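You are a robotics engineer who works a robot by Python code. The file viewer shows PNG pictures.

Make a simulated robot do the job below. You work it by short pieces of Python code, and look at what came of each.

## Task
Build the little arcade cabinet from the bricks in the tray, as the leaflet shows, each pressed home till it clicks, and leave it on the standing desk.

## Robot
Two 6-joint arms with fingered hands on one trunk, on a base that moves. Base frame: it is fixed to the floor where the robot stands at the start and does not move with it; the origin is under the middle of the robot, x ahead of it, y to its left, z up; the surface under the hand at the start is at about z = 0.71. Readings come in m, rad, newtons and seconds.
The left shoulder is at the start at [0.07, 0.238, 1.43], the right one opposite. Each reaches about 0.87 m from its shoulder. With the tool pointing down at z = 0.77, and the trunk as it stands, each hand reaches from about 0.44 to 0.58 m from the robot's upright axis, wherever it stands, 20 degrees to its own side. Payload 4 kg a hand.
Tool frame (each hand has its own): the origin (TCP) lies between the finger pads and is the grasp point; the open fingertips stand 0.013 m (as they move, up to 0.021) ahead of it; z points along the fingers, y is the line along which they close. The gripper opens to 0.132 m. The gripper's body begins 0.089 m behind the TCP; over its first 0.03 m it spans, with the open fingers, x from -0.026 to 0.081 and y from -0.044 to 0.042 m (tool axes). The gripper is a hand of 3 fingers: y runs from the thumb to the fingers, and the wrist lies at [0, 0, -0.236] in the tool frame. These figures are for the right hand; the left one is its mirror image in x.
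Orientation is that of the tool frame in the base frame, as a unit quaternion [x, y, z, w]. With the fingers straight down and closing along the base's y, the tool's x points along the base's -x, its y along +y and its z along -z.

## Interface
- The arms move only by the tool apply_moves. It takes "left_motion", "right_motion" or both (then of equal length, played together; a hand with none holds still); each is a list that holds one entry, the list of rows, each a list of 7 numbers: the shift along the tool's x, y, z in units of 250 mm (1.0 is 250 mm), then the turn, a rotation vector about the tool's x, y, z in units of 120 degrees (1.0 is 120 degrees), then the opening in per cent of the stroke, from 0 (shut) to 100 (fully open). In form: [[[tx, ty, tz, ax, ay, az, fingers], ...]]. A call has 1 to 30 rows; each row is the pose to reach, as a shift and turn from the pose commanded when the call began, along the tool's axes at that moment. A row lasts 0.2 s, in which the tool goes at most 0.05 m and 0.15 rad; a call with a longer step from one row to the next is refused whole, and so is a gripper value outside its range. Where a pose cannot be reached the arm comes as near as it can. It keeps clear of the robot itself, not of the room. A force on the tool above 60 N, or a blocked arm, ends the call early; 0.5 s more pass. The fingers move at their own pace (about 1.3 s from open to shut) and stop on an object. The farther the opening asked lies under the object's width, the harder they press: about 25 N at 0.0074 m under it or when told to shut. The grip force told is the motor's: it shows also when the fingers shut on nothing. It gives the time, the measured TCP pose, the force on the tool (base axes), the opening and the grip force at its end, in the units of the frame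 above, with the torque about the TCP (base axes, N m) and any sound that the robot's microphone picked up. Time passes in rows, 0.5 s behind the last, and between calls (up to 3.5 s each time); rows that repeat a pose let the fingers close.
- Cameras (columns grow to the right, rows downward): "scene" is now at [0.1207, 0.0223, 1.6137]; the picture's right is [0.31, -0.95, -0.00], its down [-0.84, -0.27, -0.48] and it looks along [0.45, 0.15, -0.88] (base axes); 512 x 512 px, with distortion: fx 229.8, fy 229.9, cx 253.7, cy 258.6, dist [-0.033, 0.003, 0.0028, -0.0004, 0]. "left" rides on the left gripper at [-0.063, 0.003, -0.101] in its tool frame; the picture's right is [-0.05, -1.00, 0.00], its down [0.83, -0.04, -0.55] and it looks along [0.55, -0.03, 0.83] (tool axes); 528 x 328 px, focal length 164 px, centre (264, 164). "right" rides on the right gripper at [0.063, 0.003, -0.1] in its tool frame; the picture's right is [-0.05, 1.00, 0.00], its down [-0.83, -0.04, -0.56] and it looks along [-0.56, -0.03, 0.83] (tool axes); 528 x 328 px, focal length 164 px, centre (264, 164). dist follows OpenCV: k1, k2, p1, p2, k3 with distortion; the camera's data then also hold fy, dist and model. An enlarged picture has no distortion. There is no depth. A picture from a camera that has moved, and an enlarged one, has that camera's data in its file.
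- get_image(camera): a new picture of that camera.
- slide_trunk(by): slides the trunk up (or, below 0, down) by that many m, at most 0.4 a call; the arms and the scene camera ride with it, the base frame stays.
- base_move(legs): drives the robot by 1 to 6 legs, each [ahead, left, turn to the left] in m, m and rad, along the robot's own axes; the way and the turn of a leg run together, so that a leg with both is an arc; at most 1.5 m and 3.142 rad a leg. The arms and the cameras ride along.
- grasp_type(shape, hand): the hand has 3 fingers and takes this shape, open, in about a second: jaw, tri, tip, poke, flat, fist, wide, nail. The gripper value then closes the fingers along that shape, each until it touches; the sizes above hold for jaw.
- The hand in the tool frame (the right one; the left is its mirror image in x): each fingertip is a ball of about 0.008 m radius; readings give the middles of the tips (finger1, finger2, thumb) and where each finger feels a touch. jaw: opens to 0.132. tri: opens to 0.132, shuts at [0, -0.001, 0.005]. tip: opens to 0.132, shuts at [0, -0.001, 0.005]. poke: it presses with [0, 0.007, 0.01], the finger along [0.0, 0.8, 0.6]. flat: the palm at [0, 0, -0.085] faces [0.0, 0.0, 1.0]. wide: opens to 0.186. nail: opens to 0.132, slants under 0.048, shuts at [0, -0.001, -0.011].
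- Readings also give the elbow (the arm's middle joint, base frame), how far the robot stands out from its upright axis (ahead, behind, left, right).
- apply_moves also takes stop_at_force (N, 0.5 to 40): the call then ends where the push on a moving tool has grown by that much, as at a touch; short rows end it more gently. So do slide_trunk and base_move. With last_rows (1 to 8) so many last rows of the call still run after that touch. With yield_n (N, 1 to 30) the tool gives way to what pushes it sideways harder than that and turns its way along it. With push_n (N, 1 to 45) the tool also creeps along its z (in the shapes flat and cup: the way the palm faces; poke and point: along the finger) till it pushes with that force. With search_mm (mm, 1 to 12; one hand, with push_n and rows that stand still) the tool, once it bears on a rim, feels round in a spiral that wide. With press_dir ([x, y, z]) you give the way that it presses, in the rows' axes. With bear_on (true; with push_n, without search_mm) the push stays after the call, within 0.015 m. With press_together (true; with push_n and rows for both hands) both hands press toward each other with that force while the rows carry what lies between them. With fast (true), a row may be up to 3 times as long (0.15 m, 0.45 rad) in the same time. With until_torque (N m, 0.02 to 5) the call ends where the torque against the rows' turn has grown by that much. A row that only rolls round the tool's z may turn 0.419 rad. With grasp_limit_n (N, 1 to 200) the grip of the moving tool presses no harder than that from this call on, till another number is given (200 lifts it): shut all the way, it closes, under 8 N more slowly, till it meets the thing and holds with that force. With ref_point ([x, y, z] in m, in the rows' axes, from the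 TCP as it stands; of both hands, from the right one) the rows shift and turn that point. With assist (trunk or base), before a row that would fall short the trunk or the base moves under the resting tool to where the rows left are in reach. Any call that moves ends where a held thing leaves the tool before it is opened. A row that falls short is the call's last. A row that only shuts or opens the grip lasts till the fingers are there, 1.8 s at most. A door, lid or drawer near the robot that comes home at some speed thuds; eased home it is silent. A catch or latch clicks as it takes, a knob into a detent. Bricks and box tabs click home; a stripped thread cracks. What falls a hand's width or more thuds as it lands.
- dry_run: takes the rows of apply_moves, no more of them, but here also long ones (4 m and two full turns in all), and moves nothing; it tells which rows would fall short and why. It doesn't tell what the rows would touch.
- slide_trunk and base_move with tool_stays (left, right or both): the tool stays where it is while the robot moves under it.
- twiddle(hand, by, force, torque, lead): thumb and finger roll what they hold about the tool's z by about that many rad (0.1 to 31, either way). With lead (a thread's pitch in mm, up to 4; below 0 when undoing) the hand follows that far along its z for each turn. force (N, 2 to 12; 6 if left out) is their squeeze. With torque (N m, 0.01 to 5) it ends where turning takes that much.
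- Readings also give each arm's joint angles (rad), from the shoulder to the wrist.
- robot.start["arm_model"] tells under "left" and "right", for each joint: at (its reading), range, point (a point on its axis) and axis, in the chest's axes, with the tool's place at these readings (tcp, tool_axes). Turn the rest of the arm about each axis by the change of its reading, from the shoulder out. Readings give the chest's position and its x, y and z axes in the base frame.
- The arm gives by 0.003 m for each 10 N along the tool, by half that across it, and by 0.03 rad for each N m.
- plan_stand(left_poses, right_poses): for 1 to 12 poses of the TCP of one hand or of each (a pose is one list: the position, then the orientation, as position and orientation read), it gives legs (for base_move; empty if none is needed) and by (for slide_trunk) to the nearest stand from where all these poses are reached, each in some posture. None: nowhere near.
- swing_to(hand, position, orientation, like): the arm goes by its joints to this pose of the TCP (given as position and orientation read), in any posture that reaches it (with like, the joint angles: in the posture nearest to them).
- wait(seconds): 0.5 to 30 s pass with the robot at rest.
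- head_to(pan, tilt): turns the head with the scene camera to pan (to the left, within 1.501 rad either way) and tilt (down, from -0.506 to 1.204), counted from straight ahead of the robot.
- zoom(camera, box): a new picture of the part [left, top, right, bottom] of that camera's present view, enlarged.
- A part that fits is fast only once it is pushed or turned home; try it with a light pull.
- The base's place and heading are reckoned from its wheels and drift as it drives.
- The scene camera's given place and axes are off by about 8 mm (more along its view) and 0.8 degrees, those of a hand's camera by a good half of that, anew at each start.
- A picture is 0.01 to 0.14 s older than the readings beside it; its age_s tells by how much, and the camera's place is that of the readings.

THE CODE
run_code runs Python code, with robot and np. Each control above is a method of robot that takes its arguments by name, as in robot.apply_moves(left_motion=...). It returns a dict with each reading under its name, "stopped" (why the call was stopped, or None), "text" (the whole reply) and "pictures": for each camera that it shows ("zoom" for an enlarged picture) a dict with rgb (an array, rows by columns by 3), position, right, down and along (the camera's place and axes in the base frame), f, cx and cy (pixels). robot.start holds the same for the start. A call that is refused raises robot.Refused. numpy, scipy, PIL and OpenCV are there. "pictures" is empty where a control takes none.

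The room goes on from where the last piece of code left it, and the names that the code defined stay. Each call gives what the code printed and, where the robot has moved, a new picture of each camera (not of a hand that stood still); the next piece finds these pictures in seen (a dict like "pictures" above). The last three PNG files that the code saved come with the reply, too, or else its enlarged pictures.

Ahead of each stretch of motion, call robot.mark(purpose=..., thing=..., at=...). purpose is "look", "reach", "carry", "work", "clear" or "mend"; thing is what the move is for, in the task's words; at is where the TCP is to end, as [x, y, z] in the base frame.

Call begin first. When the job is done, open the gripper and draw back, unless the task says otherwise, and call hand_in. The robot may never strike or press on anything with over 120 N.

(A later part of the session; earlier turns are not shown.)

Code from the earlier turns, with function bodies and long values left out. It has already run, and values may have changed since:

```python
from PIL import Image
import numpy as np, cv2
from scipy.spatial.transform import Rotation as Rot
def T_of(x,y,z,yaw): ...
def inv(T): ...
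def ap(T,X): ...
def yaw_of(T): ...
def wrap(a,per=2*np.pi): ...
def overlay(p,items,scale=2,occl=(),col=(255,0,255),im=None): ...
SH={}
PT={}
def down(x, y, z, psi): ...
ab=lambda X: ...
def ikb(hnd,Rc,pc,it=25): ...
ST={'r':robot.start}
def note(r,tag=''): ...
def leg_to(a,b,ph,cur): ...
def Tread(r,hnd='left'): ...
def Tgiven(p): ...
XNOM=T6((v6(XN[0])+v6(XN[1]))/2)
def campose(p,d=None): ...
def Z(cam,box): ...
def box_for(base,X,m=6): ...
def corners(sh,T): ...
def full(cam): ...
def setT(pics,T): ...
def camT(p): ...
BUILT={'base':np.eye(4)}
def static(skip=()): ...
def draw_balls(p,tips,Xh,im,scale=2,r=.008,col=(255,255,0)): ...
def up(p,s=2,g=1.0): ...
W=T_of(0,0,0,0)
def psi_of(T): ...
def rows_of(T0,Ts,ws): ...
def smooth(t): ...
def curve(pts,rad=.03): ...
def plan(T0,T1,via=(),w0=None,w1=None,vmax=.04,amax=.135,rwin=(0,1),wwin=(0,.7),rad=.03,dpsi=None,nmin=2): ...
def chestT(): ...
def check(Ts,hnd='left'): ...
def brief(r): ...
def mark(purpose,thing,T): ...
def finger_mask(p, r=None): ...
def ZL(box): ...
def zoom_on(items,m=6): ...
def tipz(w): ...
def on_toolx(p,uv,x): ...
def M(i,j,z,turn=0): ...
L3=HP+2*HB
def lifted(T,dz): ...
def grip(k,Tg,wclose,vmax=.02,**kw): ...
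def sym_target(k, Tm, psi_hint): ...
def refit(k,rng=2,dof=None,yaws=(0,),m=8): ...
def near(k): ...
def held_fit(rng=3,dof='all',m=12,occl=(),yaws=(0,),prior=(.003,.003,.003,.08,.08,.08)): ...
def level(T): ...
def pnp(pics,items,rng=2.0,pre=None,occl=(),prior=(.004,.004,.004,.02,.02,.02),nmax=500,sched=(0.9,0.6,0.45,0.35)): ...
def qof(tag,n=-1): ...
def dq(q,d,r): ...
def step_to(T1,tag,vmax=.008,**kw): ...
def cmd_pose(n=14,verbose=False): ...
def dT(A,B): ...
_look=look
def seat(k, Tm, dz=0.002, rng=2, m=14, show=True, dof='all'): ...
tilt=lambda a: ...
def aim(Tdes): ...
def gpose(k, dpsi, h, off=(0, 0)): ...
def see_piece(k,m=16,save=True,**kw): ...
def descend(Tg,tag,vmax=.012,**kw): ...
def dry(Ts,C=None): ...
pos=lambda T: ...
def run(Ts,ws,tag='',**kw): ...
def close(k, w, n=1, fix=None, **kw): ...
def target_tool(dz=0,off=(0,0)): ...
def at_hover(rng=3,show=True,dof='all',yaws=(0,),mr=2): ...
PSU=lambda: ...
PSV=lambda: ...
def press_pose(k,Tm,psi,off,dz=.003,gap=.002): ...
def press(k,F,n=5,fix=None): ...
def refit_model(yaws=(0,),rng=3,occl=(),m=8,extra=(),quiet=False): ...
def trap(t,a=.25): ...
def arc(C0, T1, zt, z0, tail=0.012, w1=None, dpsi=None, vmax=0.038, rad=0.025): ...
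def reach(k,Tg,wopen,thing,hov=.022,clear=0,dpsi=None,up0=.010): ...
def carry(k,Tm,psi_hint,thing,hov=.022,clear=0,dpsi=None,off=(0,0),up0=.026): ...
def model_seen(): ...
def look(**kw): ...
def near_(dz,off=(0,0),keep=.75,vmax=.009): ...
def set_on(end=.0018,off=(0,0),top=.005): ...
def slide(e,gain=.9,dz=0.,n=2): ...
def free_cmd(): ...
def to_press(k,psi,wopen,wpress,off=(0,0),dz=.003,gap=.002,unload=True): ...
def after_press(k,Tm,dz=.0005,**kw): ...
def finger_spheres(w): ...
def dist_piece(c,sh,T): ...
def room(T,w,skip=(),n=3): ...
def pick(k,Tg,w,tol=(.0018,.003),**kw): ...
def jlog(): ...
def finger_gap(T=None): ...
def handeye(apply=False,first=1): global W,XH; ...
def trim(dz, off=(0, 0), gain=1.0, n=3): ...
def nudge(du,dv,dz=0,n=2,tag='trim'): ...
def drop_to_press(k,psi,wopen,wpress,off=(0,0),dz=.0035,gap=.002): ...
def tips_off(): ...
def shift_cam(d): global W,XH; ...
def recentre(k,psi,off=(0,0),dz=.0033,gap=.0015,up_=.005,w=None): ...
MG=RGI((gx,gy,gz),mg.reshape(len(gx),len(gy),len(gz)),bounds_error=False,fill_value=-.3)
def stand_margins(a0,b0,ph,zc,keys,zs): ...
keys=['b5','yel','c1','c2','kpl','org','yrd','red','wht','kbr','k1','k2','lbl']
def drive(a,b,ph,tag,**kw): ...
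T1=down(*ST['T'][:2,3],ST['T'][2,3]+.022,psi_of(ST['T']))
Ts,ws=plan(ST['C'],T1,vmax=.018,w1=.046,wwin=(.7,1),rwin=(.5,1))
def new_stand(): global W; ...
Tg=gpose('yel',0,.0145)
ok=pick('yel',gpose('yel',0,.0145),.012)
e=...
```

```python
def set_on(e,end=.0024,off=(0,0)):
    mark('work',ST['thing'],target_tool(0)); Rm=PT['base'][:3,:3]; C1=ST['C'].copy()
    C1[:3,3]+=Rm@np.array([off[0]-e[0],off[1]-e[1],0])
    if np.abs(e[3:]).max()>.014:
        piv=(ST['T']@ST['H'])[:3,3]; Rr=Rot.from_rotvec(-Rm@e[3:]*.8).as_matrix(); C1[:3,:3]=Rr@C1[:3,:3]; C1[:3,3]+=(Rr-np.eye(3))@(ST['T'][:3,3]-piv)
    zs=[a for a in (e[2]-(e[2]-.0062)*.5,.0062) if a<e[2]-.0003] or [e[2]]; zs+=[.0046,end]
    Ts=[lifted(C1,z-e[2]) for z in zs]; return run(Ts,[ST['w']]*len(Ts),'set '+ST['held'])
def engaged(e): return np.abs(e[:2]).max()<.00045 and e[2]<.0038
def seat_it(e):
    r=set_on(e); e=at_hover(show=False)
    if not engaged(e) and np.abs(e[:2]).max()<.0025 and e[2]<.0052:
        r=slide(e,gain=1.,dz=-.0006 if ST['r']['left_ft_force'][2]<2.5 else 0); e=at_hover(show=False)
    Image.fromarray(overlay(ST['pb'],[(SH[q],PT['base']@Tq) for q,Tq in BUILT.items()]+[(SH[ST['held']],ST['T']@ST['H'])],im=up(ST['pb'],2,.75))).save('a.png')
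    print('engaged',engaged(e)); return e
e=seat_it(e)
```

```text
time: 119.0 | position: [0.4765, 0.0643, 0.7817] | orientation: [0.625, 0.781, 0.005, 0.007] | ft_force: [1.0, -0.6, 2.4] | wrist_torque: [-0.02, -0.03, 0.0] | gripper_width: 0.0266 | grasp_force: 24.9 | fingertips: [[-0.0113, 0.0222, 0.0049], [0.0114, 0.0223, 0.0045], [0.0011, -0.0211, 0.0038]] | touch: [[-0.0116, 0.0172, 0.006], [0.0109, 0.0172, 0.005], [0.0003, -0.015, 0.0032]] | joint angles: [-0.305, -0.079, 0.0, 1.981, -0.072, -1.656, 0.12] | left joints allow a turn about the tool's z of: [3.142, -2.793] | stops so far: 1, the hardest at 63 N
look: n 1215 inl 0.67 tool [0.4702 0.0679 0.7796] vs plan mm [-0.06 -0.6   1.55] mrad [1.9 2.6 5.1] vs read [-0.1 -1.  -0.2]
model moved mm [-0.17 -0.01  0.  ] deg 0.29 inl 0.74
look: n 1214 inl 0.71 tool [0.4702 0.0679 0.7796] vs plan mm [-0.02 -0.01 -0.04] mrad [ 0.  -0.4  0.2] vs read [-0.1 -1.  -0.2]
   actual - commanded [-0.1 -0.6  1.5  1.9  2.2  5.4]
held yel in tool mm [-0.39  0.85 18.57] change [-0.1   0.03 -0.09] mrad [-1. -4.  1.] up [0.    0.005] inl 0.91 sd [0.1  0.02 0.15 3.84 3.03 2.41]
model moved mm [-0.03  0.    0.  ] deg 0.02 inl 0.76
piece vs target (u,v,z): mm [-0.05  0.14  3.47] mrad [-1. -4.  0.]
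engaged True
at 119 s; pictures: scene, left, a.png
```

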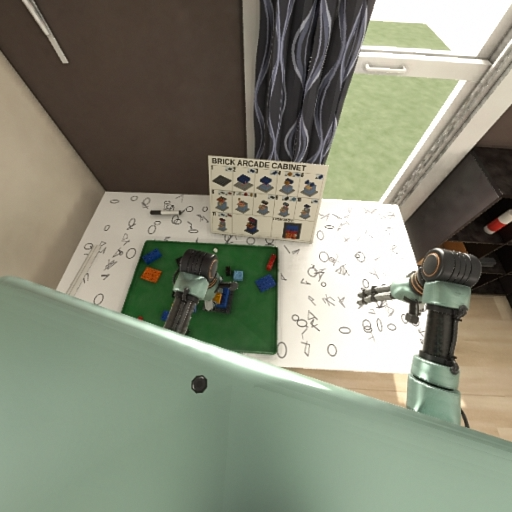

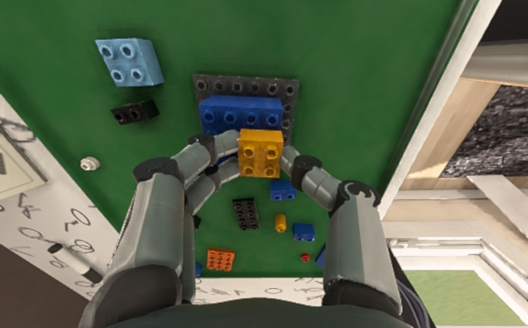

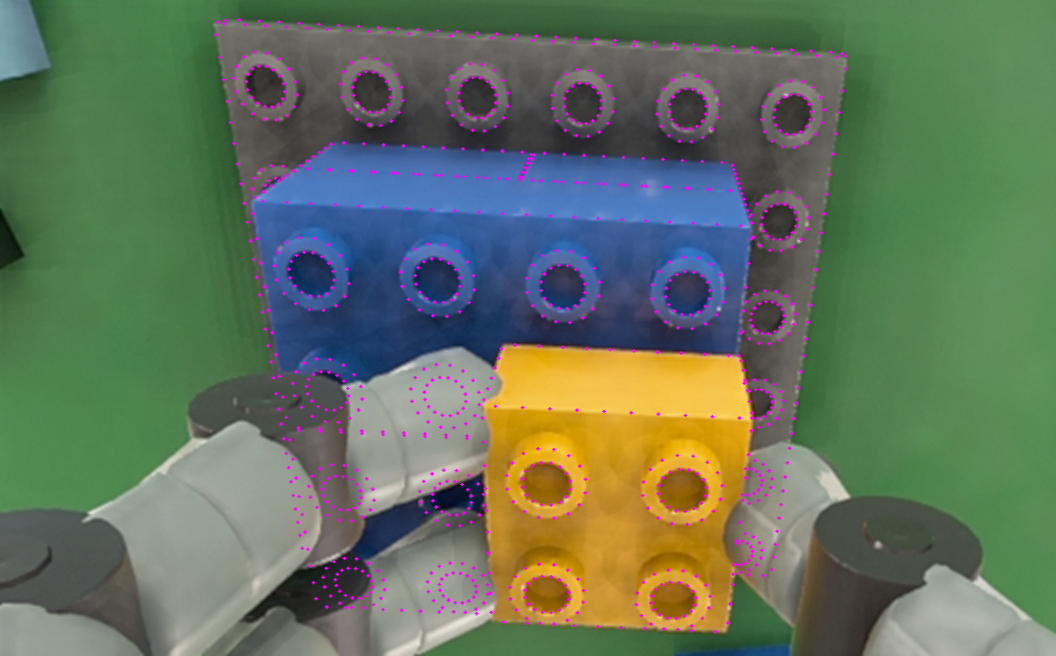

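```python
def to_press(k,psi,wopen,wpress,off=(0,0),dz=.0035,gap=.0015):
    C1=lifted(ST['C'],max(0,ST['D'][2]/1000-.0006)); ST['D'][2]=0; ST['D'][3:]*=.5; A=aim(press_pose(k,ST['Tm'],psi,off,dz,gap)); d=wrap(psi_of(A)-psi_of(C1))
    Ts=[C1,C1]; ws=[ST['w'],wopen]
    if np.allclose(C1,ST['C']): Ts,ws=Ts[1:],ws[1:]
    top=A.copy(); top[2,3]+=.0025
    if abs(d)>.1: top[:3,:3]=Rot.from_rotvec([0,0,-d]).as_matrix()@A[:3,:3]
    up_=top.copy(); up_[:2,3]=C1[:2,3]
    T2,_=plan(C1,up_,vmax=.014); Ts+=T2; ws+=[wopen]*len(T2)
    T3,_=plan(up_,top,vmax=.012,nmin=1) if np.linalg.norm((top-up_)[:3,3])>.003 else ([top],0); Ts+=T3; ws+=[wpress]*len(T3)
    n=int(np.ceil(abs(d)/.33)) if abs(d)>.1 else 0
    for i in range(n): Ts.append(top@T_of(0,0,0,-d*(i+1)/n)); ws.append(wpress)
    if n==0 and len(T3)==1 and wopen-wpress>.03: Ts.append(top); ws.append(wpress)
    Ts.append(A); ws.append(wpress)
    mark('work',ST['thing'],lifted(A,-.006)); r=run(Ts,ws,'to press '+k); ST['held']=None
    return after_press(k,ST['Tm'],dz=dz,rng=3)
def tip_at(i): return (ap(inv(PT['base'])@ST['T'],np.array(ST['r']['left_fingertips'][i]))-ST['Tm'][:3,3])[:2]
T,e=to_press('yel',PSV(),.044,.016,off=(0,.017),gap=.0); print(tip_at(2))
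if engaged(e) and np.abs(tip_at(2)).max()<.002:
    r=press('yel',20,n=5); T,e=after_press('yel',ST['Tm'])
```

```text
time: 121.7 | position: [0.4944, 0.0686, 0.8001] | orientation: [0.623, 0.782, 0.002, 0.002] | ft_force: [0.2, -0.1, 0.4] | wrist_torque: [0.0, 0.05, 0.01] | gripper_width: 0.0153 | grasp_force: 0.1 | fingertips: [[-0.0118, 0.0116, 0.0021], [0.0123, 0.0094, 0.0034], [0.0002, -0.0093, 0.0009]] | joint angles: [-0.234, -0.066, 0.0, 1.983, -0.063, -1.742, 0.129] | left joints allow a turn about the tool's z of: [3.142, -2.793] | stops so far: 1, the hardest at 63 N
look: n 1237 inl 0.50 tool [0.489  0.0718 0.7975] vs plan mm [ 1.08 -0.33 -0.77] mrad [9.4 0.8 5.6] vs read [ 1.  -0.7 -0.8]
model moved mm [-0.24  0.07  0.  ] deg 0.17 inl 0.54
look: n 1260 inl 0.53 tool [0.4889 0.0719 0.7975] vs plan mm [-0.15  0.09  0.09] mrad [-1.  -0.8 -0.5] vs read [ 0.8 -0.6 -0.7]
   actual - commanded [ 0.9 -0.2 -0.7  8.5  0.   5.2]
model moved mm [-0.11  0.03  0.  ] deg -0.02 inl 0.59
model moved mm [ 0.1  -0.03  0.  ] deg -0.07 inl 0.52
look: n 1262 inl 0.55 tool [0.4888 0.0719 0.7976] vs plan mm [-0.05  0.03  0.05] mrad [-0.4 -0.1 -0.2] vs read [ 0.8 -0.6 -0.6]
model moved mm [-0.14  0.05  0.  ] deg 0.05 inl 0.58
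look: n 1267 inl 0.58 tool [0.4888 0.072  0.7977] vs plan mm [-0.1   0.07  0.07] mrad [-0.8 -0.4 -0.4] vs read [ 0.7 -0.5 -0.6]
   actual - commanded [ 0.8 -0.1 -0.6  7.3 -0.4  4.6]
model moved mm [-0.08  0.06  0.  ] deg 0.01 inl 0.65
yel seat: mm [0.03 0.22 3.32] mrad [ 1.  5. -1.] inl 0.81 sd [0.12 0.06 0.27 3.69 5.06 3.37]
tips in model frame, from the place: [[11.8, 30.0, 38.0], [-12.3, 27.8, 36.8], [-0.2, 9.1, 39.2]]
[-0.0002  0.0091]
at 122 s; pictures: scene, left, a.png
```

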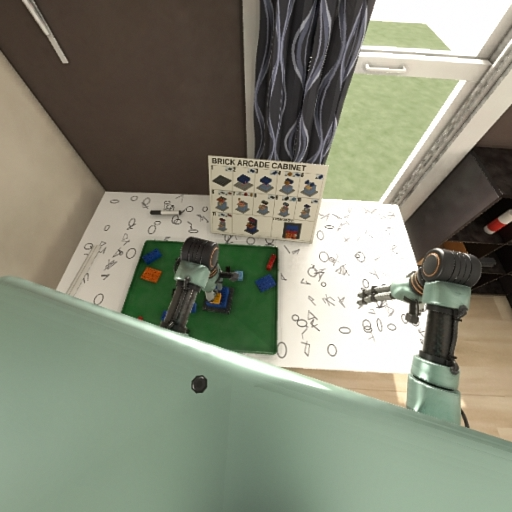

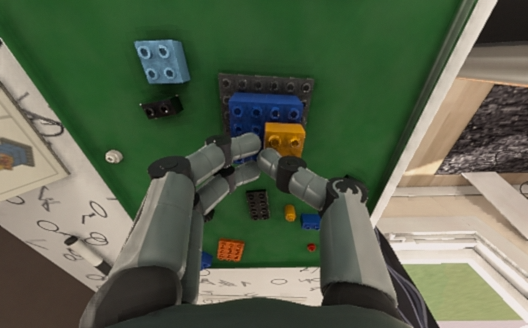

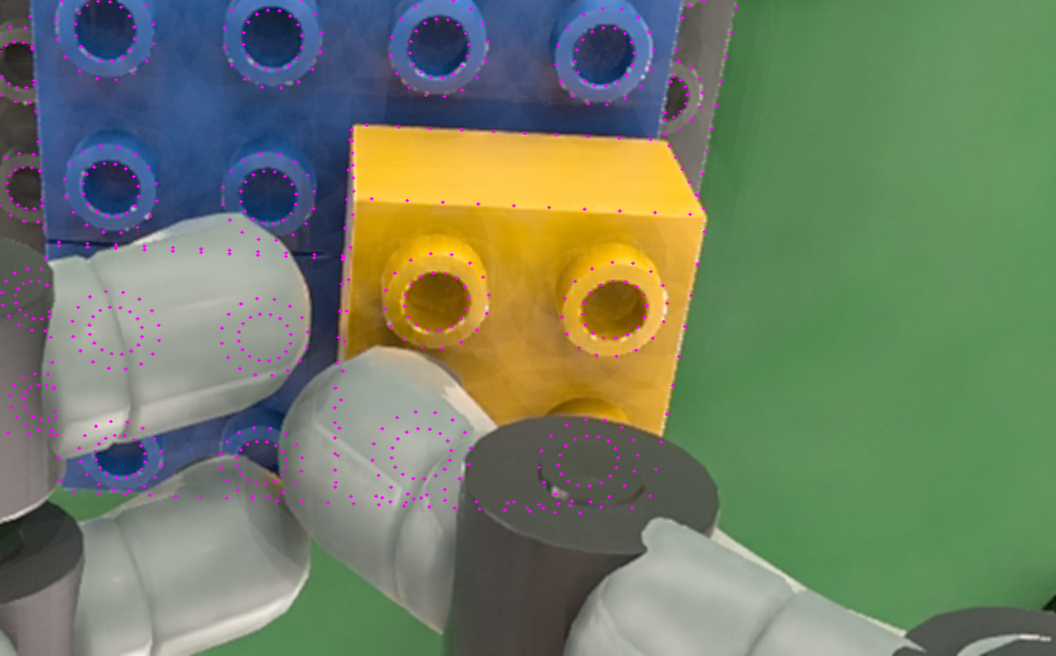

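```python
r=run([ST['C']]*2,[.020]*2,'ease'); T,e=after_press('yel',ST['Tm'],dz=.0033); print(tip_at(2))
```

```text
time: 122.4 | position: [0.4945, 0.0685, 0.8] | orientation: [0.623, 0.782, 0.002, 0.002] | ft_force: [-0.7, 0.3, 1.0] | mean force: [0.18, 0.18, 0.08] | wrist_torque: [0.05, 0.01, 0.0] | gripper_width: 0.0199 | grasp_force: 0.0 | fingertips: [[-0.0127, 0.0175, 0.005], [0.0115, 0.0185, 0.0053], [-0.0004, -0.0193, 0.0036]] | joint angles: [-0.234, -0.066, 0.0, 1.983, -0.063, -1.742, 0.129] | left joints allow a turn about the tool's z of: [3.142, -2.793] | stops so far: 1, the hardest at 63 N
look: n 1239 inl 0.61 tool [0.4888 0.072  0.7977] vs plan mm [ 0.83 -0.15 -0.55] mrad [ 6.7 -0.9  4.1] vs read [ 0.6 -0.4 -0.5]
model moved mm [-0.02  0.01  0.  ] deg -0.03 inl 0.67
look: n 1243 inl 0.61 tool [0.4887 0.072  0.7977] vs plan mm [-0.06  0.    0.01] mrad [-0.  -0.4 -0.2] vs read [ 0.5 -0.4 -0.5]
   actual - commanded [ 0.8 -0.1 -0.5  6.7 -1.3  3.9]
model moved mm [-0.07  0.01  0.  ] deg 0.01 inl 0.65
yel seat: mm [0.04 0.19 3.31] mrad [-1.  2. -1.] inl 0.83 sd [0.09 0.03 0.19 3.13 4.2  2.13]
tips in model frame, from the place: [[12.7, 35.9, 35.2], [-11.5, 37.0, 35.0], [0.4, -0.8, 36.5]]
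[ 0.0004 -0.0008]
at 122 s; pictures: scene, left, a.png
```

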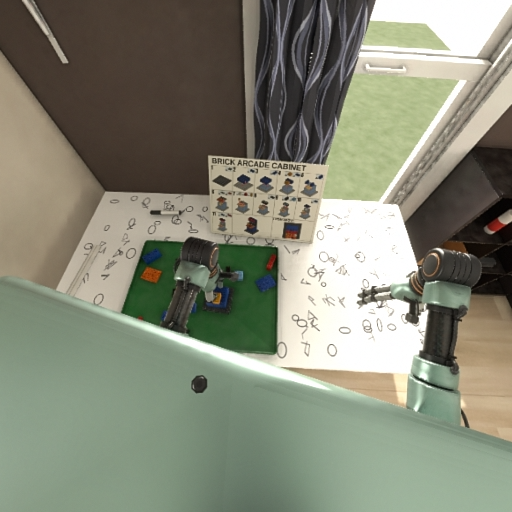

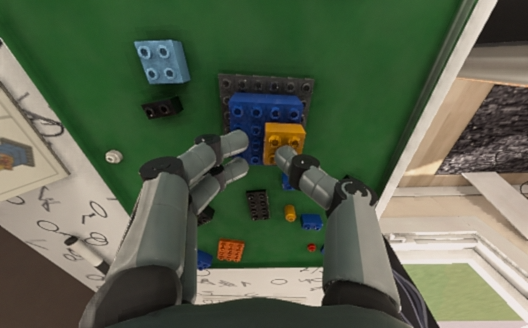

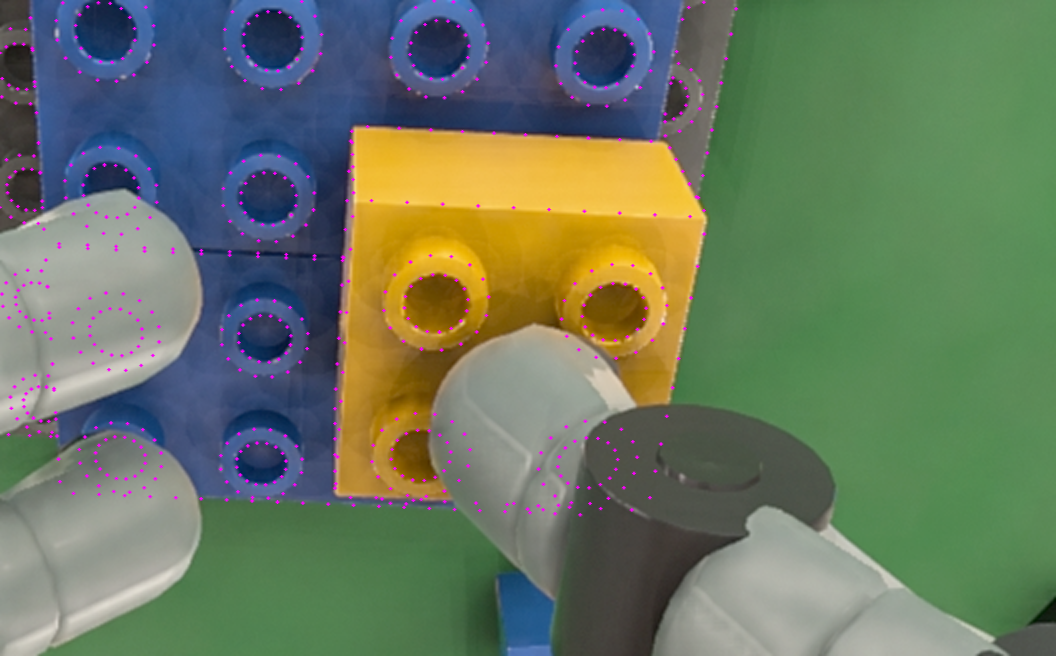

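```python
r=press('yel',20,n=6); T,e=after_press('yel',ST['Tm'])
```

```text
time: 124.1 | position: [0.4951, 0.069, 0.7922] | orientation: [0.625, 0.781, -0.001, -0.001] | ft_force: [-1.8, 2.6, 20.0] | mean force: [-1.46, 1.46, 13.23] | wrist_torque: [-0.07, 0.4, -0.01] | gripper_width: 0.0208 | grasp_force: 0.0 | fingertips: [[-0.0127, 0.0175, 0.005], [0.0115, 0.0185, 0.0053], [0.0005, -0.0179, 0.0034]] | touch: [-, -, [-0.0013, -0.02, 0.0136]] | joint angles: [-0.225, -0.061, 0.0, 1.948, -0.059, -1.724, 0.133] | left joints allow a turn about the tool's z of: [3.142, -2.793] | heard: click | stops so far: 1, the hardest at 63 N
look: n 1215 inl 0.63 tool [0.489  0.0725 0.79  ] vs plan mm [ 0.91 -0.44  0.39] mrad [4.4 1.5 3.9] vs read [ 0.4 -0.6 -0.1]
model moved mm [0.01 0.01 0.  ] deg -0.04 inl 0.68
look: n 1213 inl 0.63 tool [0.4889 0.0725 0.79  ] vs plan mm [-0.01  0.02  0.01] mrad [-0.2 -0.1 -0.2] vs read [ 0.4 -0.6 -0.1]
   actual - commanded [ 0.5 -0.2  7.8  3.2  4.8 -4.1]
model moved mm [-0.01  0.02  0.  ] deg -0.01 inl 0.68
yel seat: mm [-0.06  0.13 -0.06] mrad [-2. 10. -2.] inl 0.83 sd [0.1  0.04 0.19 3.19 4.2  2.2 ]
tips in model frame, from the place: [[12.4, 36.2, 27.3], [-11.8, 37.3, 27.2], [-0.9, 0.8, 29.1]]
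at 124 s; pictures: scene, left, a.png
```

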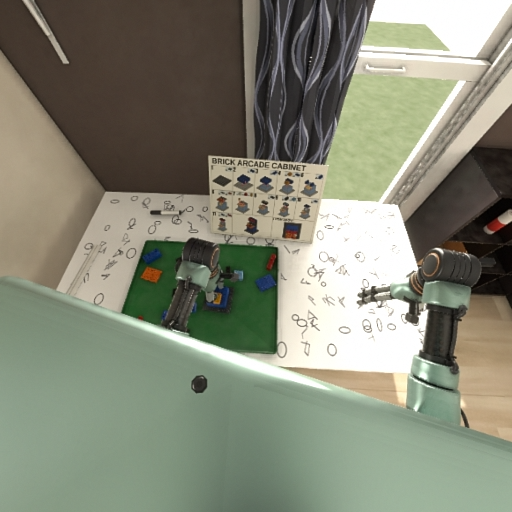

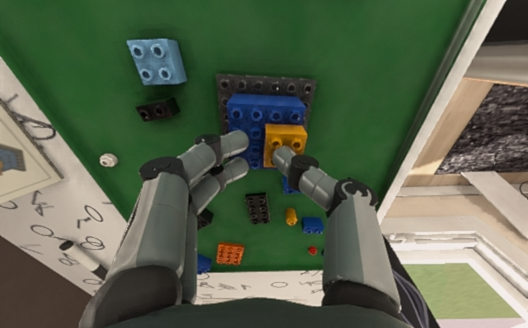

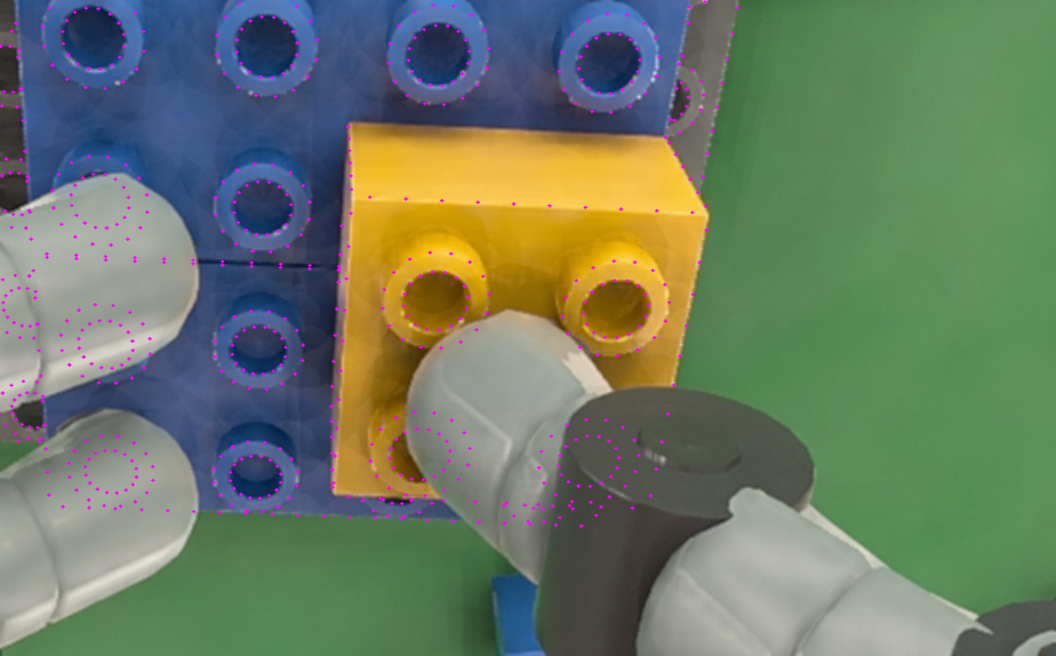

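```python
BUILT['yel']=ST['Tm'].copy(); ST['thing']='blue 2x4 brick'
Tg=gpose('b5',-np.pi/2,.0145,(0,.0005)); print(np.degrees(psi_of(Tg)),room(Tg,.075,('b5',)))
r=reach('b5',Tg,.075,ST['thing']); see_piece('b5')
```

```text
-119.78666413429738 [('rim', np.float64(4.2)), ('org', np.float64(20.0)), ('kbr', np.float64(55.4))]
time: 127.9 | position: [0.5566, 0.3833, 0.7529] | orientation: [0.868, 0.496, 0.001, 0.003] | ft_force: [-0.1, 0.5, 0.8] | wrist_torque: [-0.03, 0.02, 0.02] | gripper_width: 0.0744 | grasp_force: 0.0 | fingertips: [[-0.012, 0.0445, 0.0051], [0.0125, 0.0452, 0.0046], [-0.0003, -0.0458, 0.0042]] | joint angles: [0.145, 0.654, 0.0, 1.121, 0.67, -1.353, -0.876] | left joints allow a turn about the tool's z of: [2.094, -3.84] | stops so far: 1, the hardest at 63 N
look: n 807 inl 0.91 tool [0.5483 0.3882 0.7519] vs plan mm [ 3.31  1.8  -2.06] mrad [-5.4 -5.9 -7.7] vs read [-0.2  0.7  0.7]
   actual - commanded [ 3.3  1.8 -2.1 -5.4 -5.9 -7.7]
b5 moved mm [-0.02 -0.02  0.  ] deg 0.09 inl 0.98
   in tool mm [-2.6  -2.76 39.12]
at 128 s; pictures: scene, left, a.png
```

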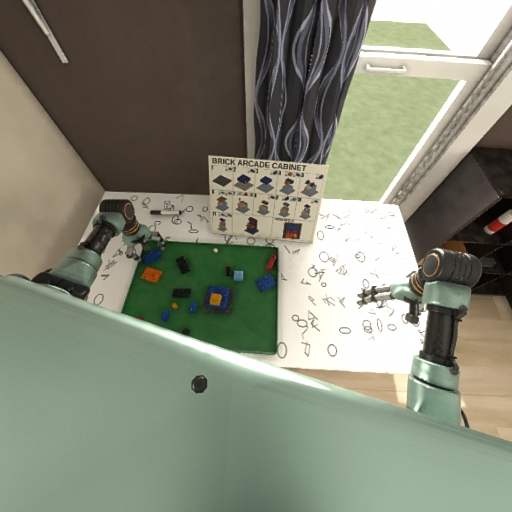

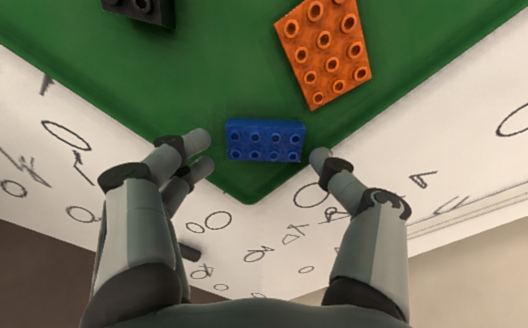

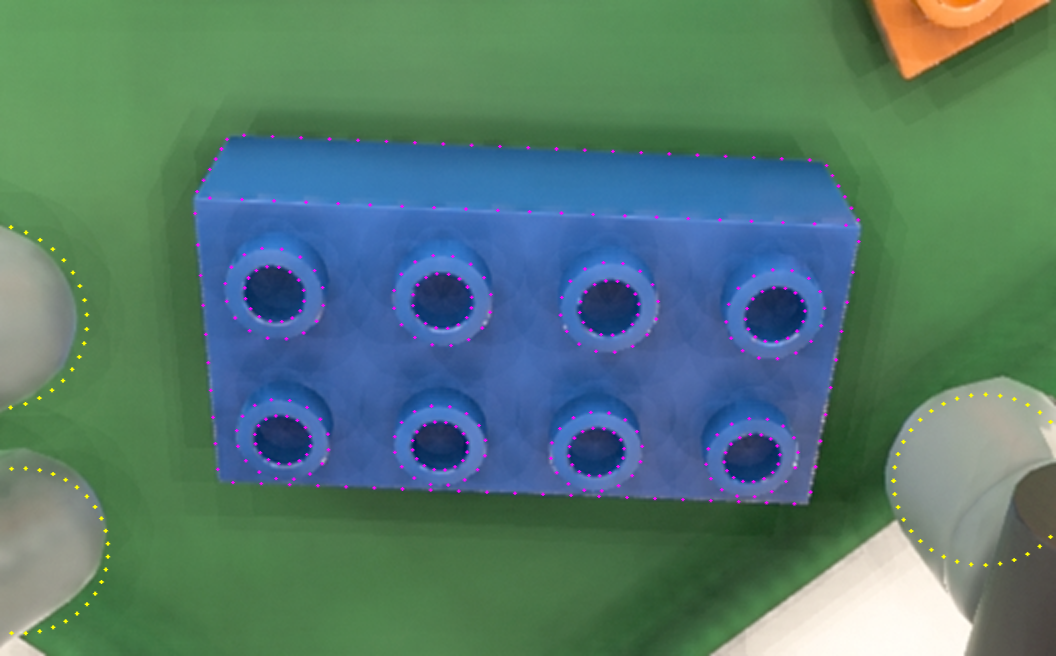

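```python
import inspect
ps=robot.get_image(camera='scene')['pictures']['scene']; pl=robot.get_image(camera='left')['pictures']['left']
Image.fromarray(up(ps,2,.8)).save('s.png'); Image.fromarray(up(pl,2,.75)).save('a.png')
```

```text
at 128 s; pictures: s.png, a.png
```

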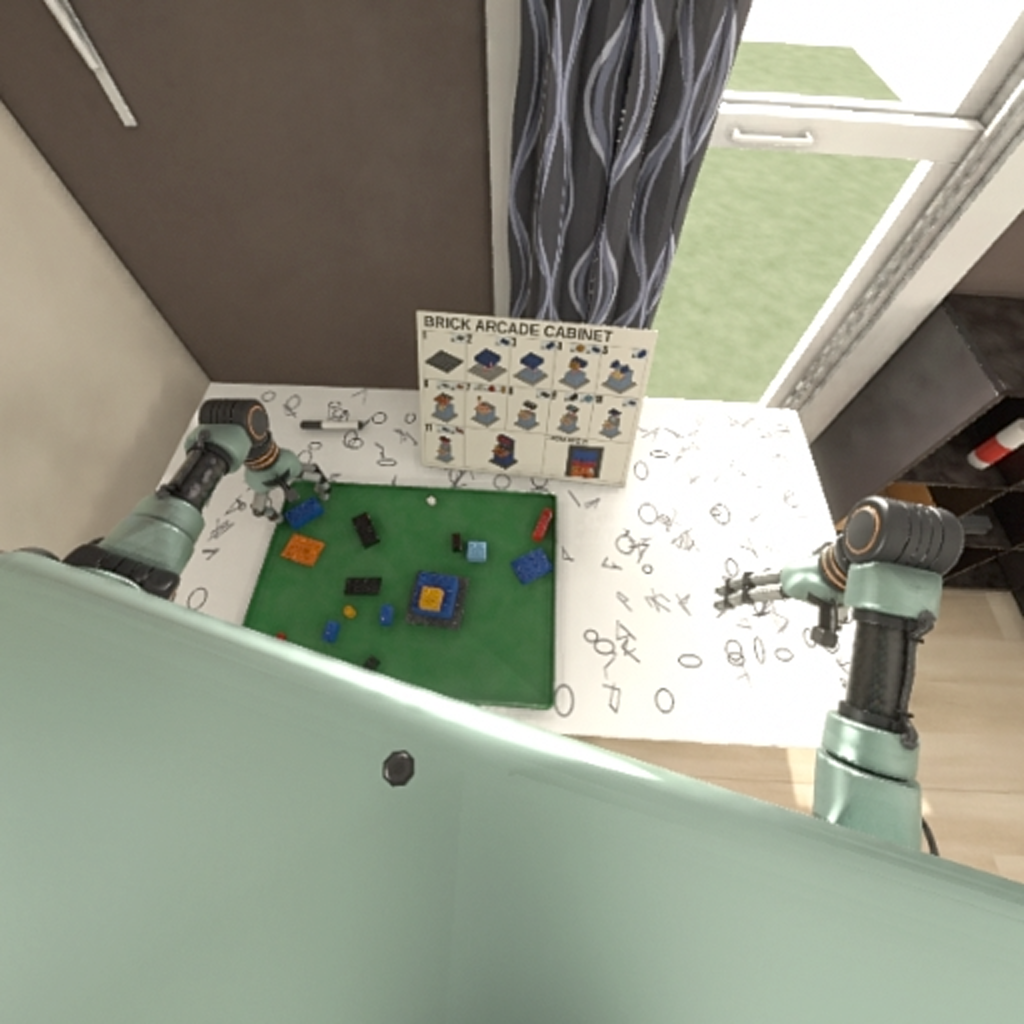

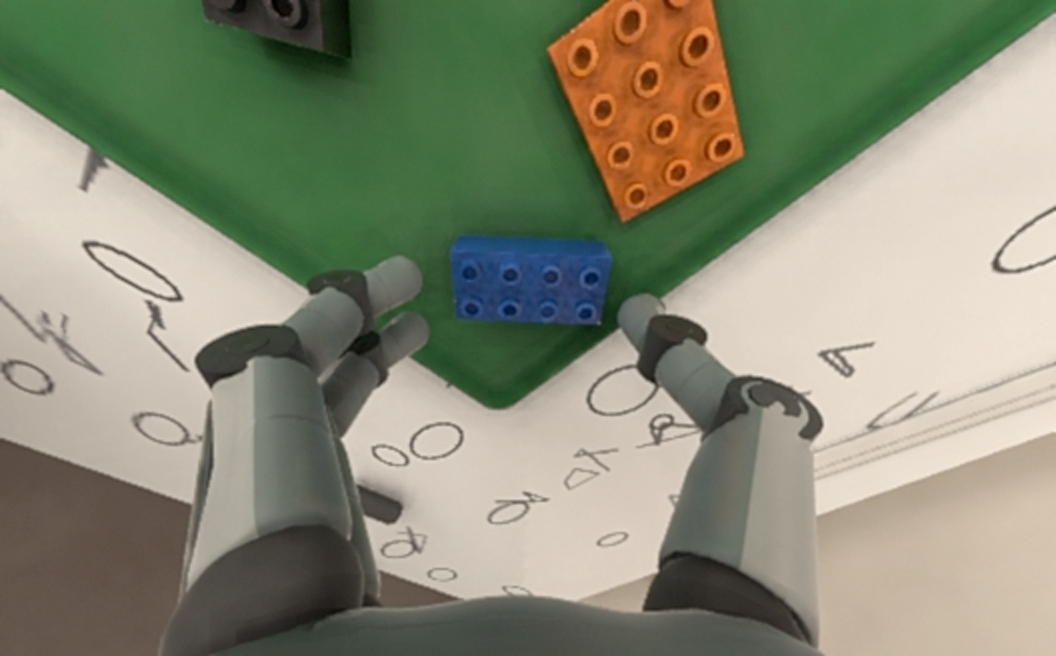

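```python
a=Z('scene',[205,160,290,245]); b=Z('scene',[250,160,335,245])
Image.fromarray(up(a,2,.9)).save('l1.png'); Image.fromarray(up(b,2,.9)).save('l2.png')
Tg=gpose('b5',-np.pi/2,.0145,(0,.0005)); print(room(Tg,.075,skip=['b5']))
```

```text
[('rim', np.float64(4.2)), ('org', np.float64(19.9)), ('kbr', np.float64(55.4))]
at 128 s; pictures: l1.png, l2.png
```

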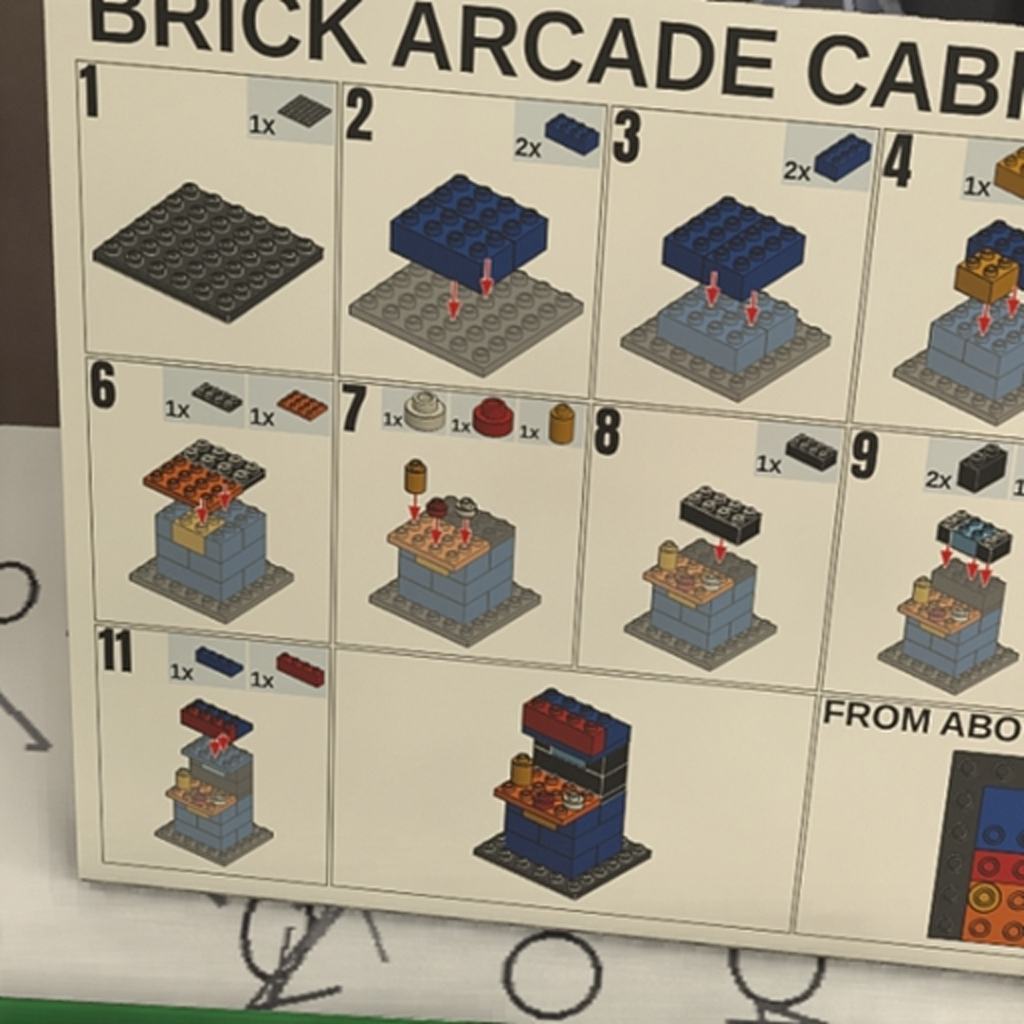

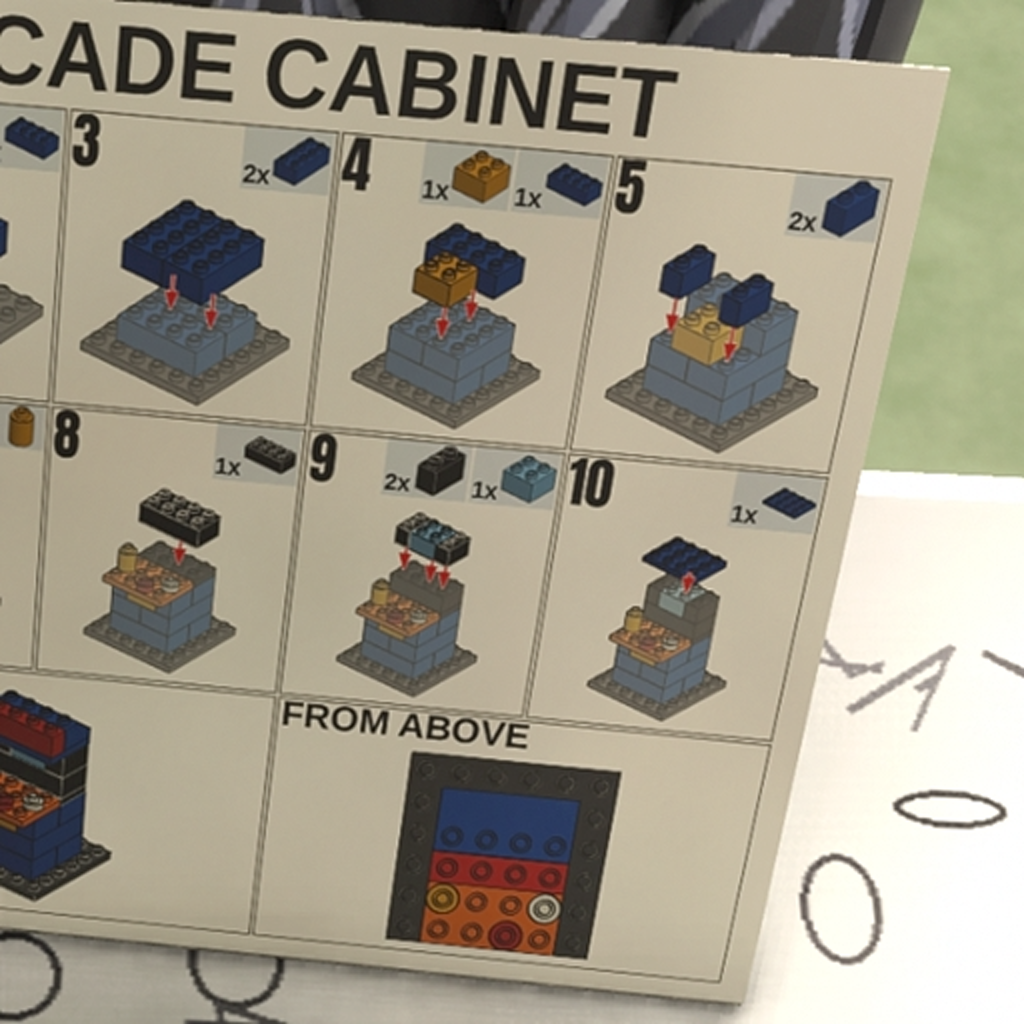

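```python
ok=pick('b5',gpose('b5',-np.pi/2,.0145,(0,.0005)),.044); print(ok)
```

```text
time: 128.7 | position: [0.5499, 0.3813, 0.7353] | orientation: [0.866, 0.5, 0.0, -0.001] | ft_force: [-0.1, -0.5, -0.7] | wrist_torque: [-0.01, 0.01, 0.01] | gripper_width: 0.0744 | grasp_force: 0.1 | fingertips: [[-0.012, 0.0445, 0.0051], [0.0125, 0.0452, 0.0046], [-0.0003, -0.0458, 0.0042]] | joint angles: [0.148, 0.627, 0.0, 1.068, 0.642, -1.309, -0.888] | left joints allow a turn about the tool's z of: [2.094, -3.84] | stops so far: 1, the hardest at 63 N
look: n 798 inl 0.90 tool [0.543  0.3868 0.7331] vs plan mm [ 1.03  1.82 -0.91] mrad [-3.  -7.1 -8.5] vs read [1.2 0.8 0.1]
   actual - commanded [ 1.   1.8 -0.9 -3.  -7.1 -8.5]
b5 moved mm [-0.    0.01  0.  ] deg 0.00 inl 0.98
   in tool mm [ 1.07  1.48 20.35]
time: 129.8 | position: [0.5496, 0.3814, 0.7355] | orientation: [0.866, 0.5, 0.0, -0.001] | ft_force: [0.5, 0.3, 0.5] | mean force: [0.35, -0.05, -0.04] | wrist_torque: [0.03, 0.01, 0.01] | gripper_width: 0.0576 | grasp_force: 24.9 | fingertips: [[-0.012, 0.0365, 0.0045], [0.0127, 0.0372, 0.0046], [0.0, -0.0373, 0.0039]] | touch: [[-0.0103, 0.0322, 0.0056], [0.0114, 0.0322, 0.0052], [-0.0006, -0.0322, 0.0047]] | joint angles: [0.148, 0.628, 0.0, 1.068, 0.642, -1.309, -0.887] | left joints allow a turn about the tool's z of: [2.094, -3.84] | stops so far: 1, the hardest at 63 N
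look: n 458 inl 0.89 tool [0.5427 0.3868 0.7333] vs plan mm [-0.29  0.    0.24] mrad [ 1.2 -0.4  0.1] vs read [1.2 0.7 0.1]
   actual - commanded [ 0.7  1.8 -0.7 -1.8 -7.5 -8.4]
held b5 in tool mm [ 1.69  0.14 19.73] change [ 0.5  -1.6  -0.86] mrad [11.  5. 12.] up [ 0.007 -0.01 ] inl 0.96 sd [0.02 0.06 0.08 2.01 2.6  1.66]
True
at 130 s; pictures: scene, left, a.png
```

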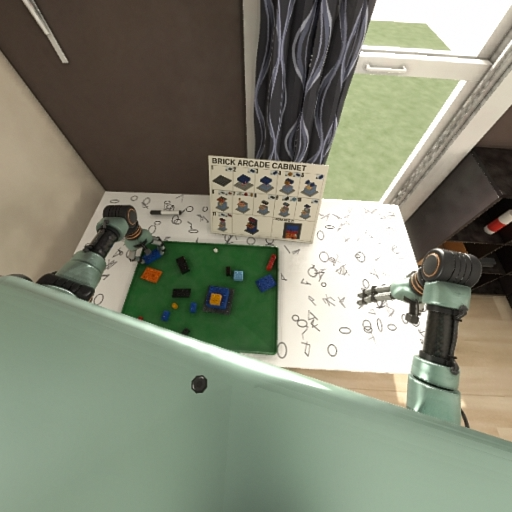

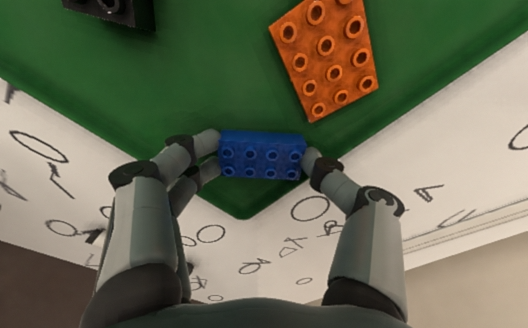

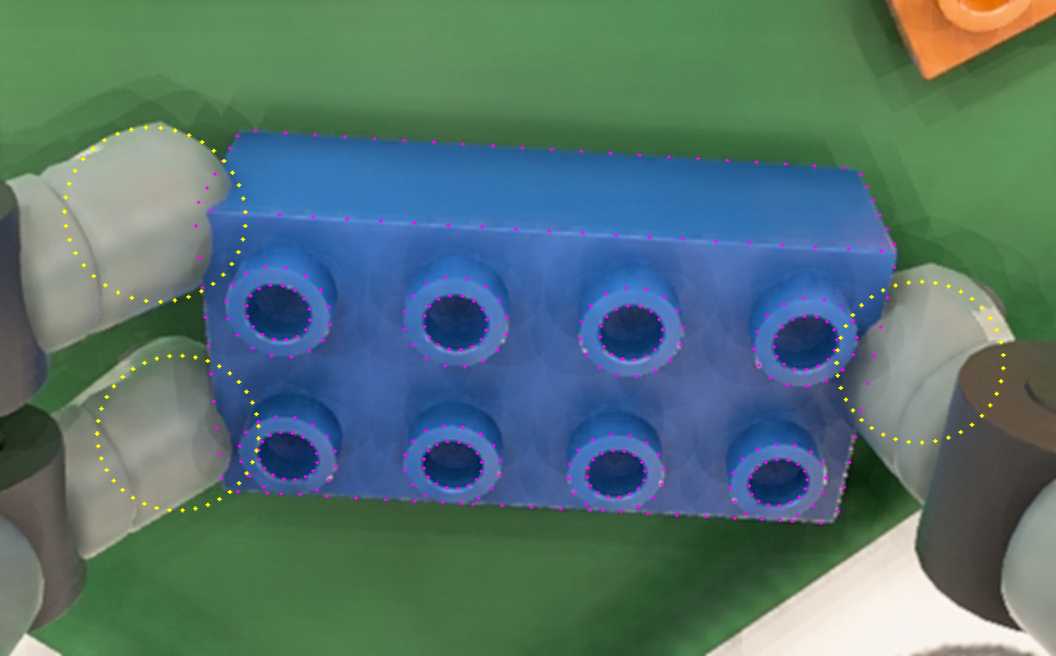

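```python
r=carry('b5',M(2.5,3.5,L3),PSU()-np.pi,ST['thing'],hov=.026,off=(0,.0015)); e=at_hover(mr=4)
```

```text
time: 133.7 | position: [0.5081, 0.0719, 0.8061] | orientation: [0.993, 0.117, 0.0, 0.006] | ft_force: [0.5, 0.3, 0.5] | wrist_torque: [0.01, 0.0, -0.02] | gripper_width: 0.0577 | grasp_force: 24.8 | fingertips: [[-0.012, 0.0365, 0.0045], [0.0127, 0.0372, 0.0046], [-0.0009, -0.0375, 0.003]] | touch: [[-0.0108, 0.032, 0.0055], [0.0125, 0.0322, 0.0056], [0.0001, -0.0319, 0.0039]] | joint angles: [-0.185, -0.047, 0.0, 1.96, -0.037, -1.773, -1.421] | left joints allow a turn about the tool's z of: [1.571, -4.363] | stops so far: 1, the hardest at 63 N
look: n 1380 inl 0.51 tool [0.5025 0.075  0.804 ] vs plan mm [1.17 0.04 0.75] mrad [ 0.6 -0.  -4.3] vs read [ 0.2 -0.8  0.2]
model moved mm [-3.38 -0.9   0.  ] deg -0.18 inl 0.70
look: n 1837 inl 0.72 tool [0.5025 0.075  0.804 ] vs plan mm [-0.03  0.   -0.  ] mrad [ 0.1 -0.6  0. ] vs read [ 0.2 -0.8  0.2]
   actual - commanded [ 1.1  0.   0.7  0.7 -0.6 -4.2]
held b5 in tool mm [ 1.77  0.35 19.92] change [0.08 0.22 0.19] mrad [-2. -2.  1.] up [0.001 0.002] inl 0.91 sd [0.02 0.06 0.08 2.3  2.73 1.7 ]
model moved mm [-0.03  0.03  0.  ] deg 0.01 inl 0.75
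piece vs target (u,v,z): mm [ 0.71  5.84 26.56] mrad [-2. -1. -3.]
at 134 s; pictures: scene, left, a.png
```

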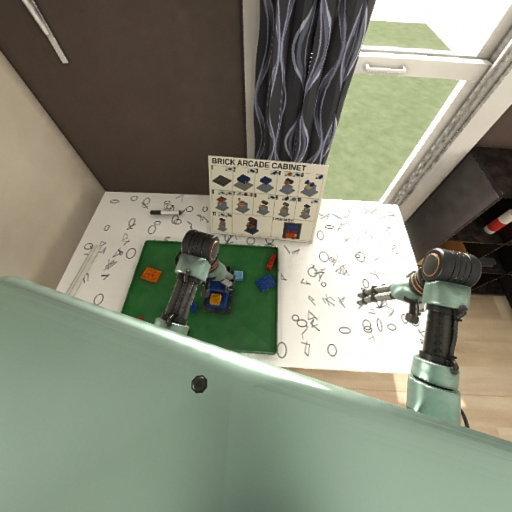

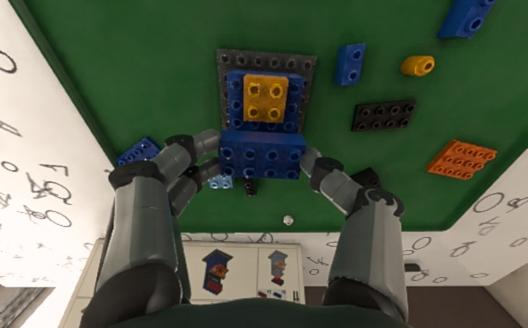

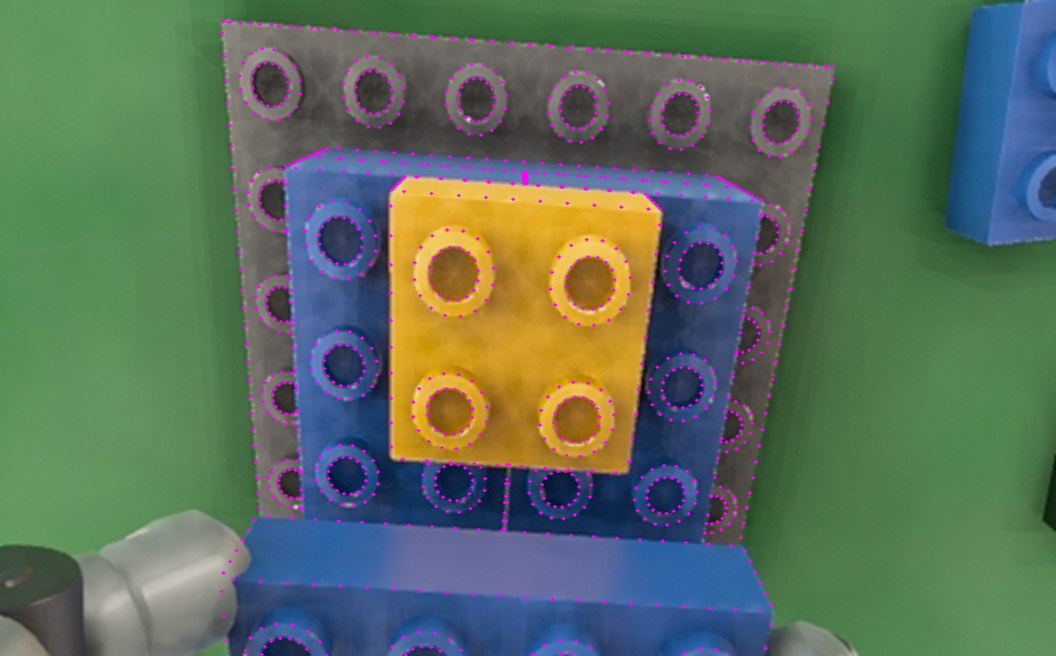

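```python
r=near_(.009,off=(0,.0009),keep=1.); e=at_hover()
```

```text
time: 134.7 | position: [0.5035, 0.0695, 0.7891] | orientation: [0.993, 0.117, 0.0, 0.006] | ft_force: [0.8, 0.6, 0.1] | wrist_torque: [0.02, -0.02, 0.0] | gripper_width: 0.0577 | grasp_force: 25.2 | fingertips: [[-0.012, 0.0365, 0.0045], [0.0127, 0.0372, 0.0046], [-0.0009, -0.0375, 0.003]] | touch: [[-0.011, 0.0321, 0.0045], [0.0126, 0.0319, 0.0043], [-0.0009, -0.0323, 0.0039]] | joint angles: [-0.209, -0.052, 0.0, 1.925, -0.04, -1.714, -1.421] | left joints allow a turn about the tool's z of: [1.571, -4.363] | stops so far: 1, the hardest at 63 N
look: n 1756 inl 0.65 tool [0.4968 0.073  0.7865] vs plan mm [ 0.38 -1.5   0.8 ] mrad [-1.7  1.9 -5.5] vs read [-0.4 -0.2  0.2]
model moved mm [-0.08 -0.02  0.  ] deg 0.01 inl 0.70
   actual - commanded [ 0.4 -1.5  0.8 -1.7  1.9 -5.5]
held b5 in tool mm [ 1.8   0.28 19.95] change [ 0.03 -0.07  0.04] mrad [ 3. -0. -2.] up [ 0.003 -0.001] inl 0.87 sd [0.02 0.07 0.09 2.67 2.76 1.71]
model moved mm [0.01 0.01 0.  ] deg -0.01 inl 0.74
piece vs target (u,v,z): mm [ 1.31 -0.15  9.01] mrad [-3.  2.  1.]
at 135 s; pictures: scene, left, a.png
```

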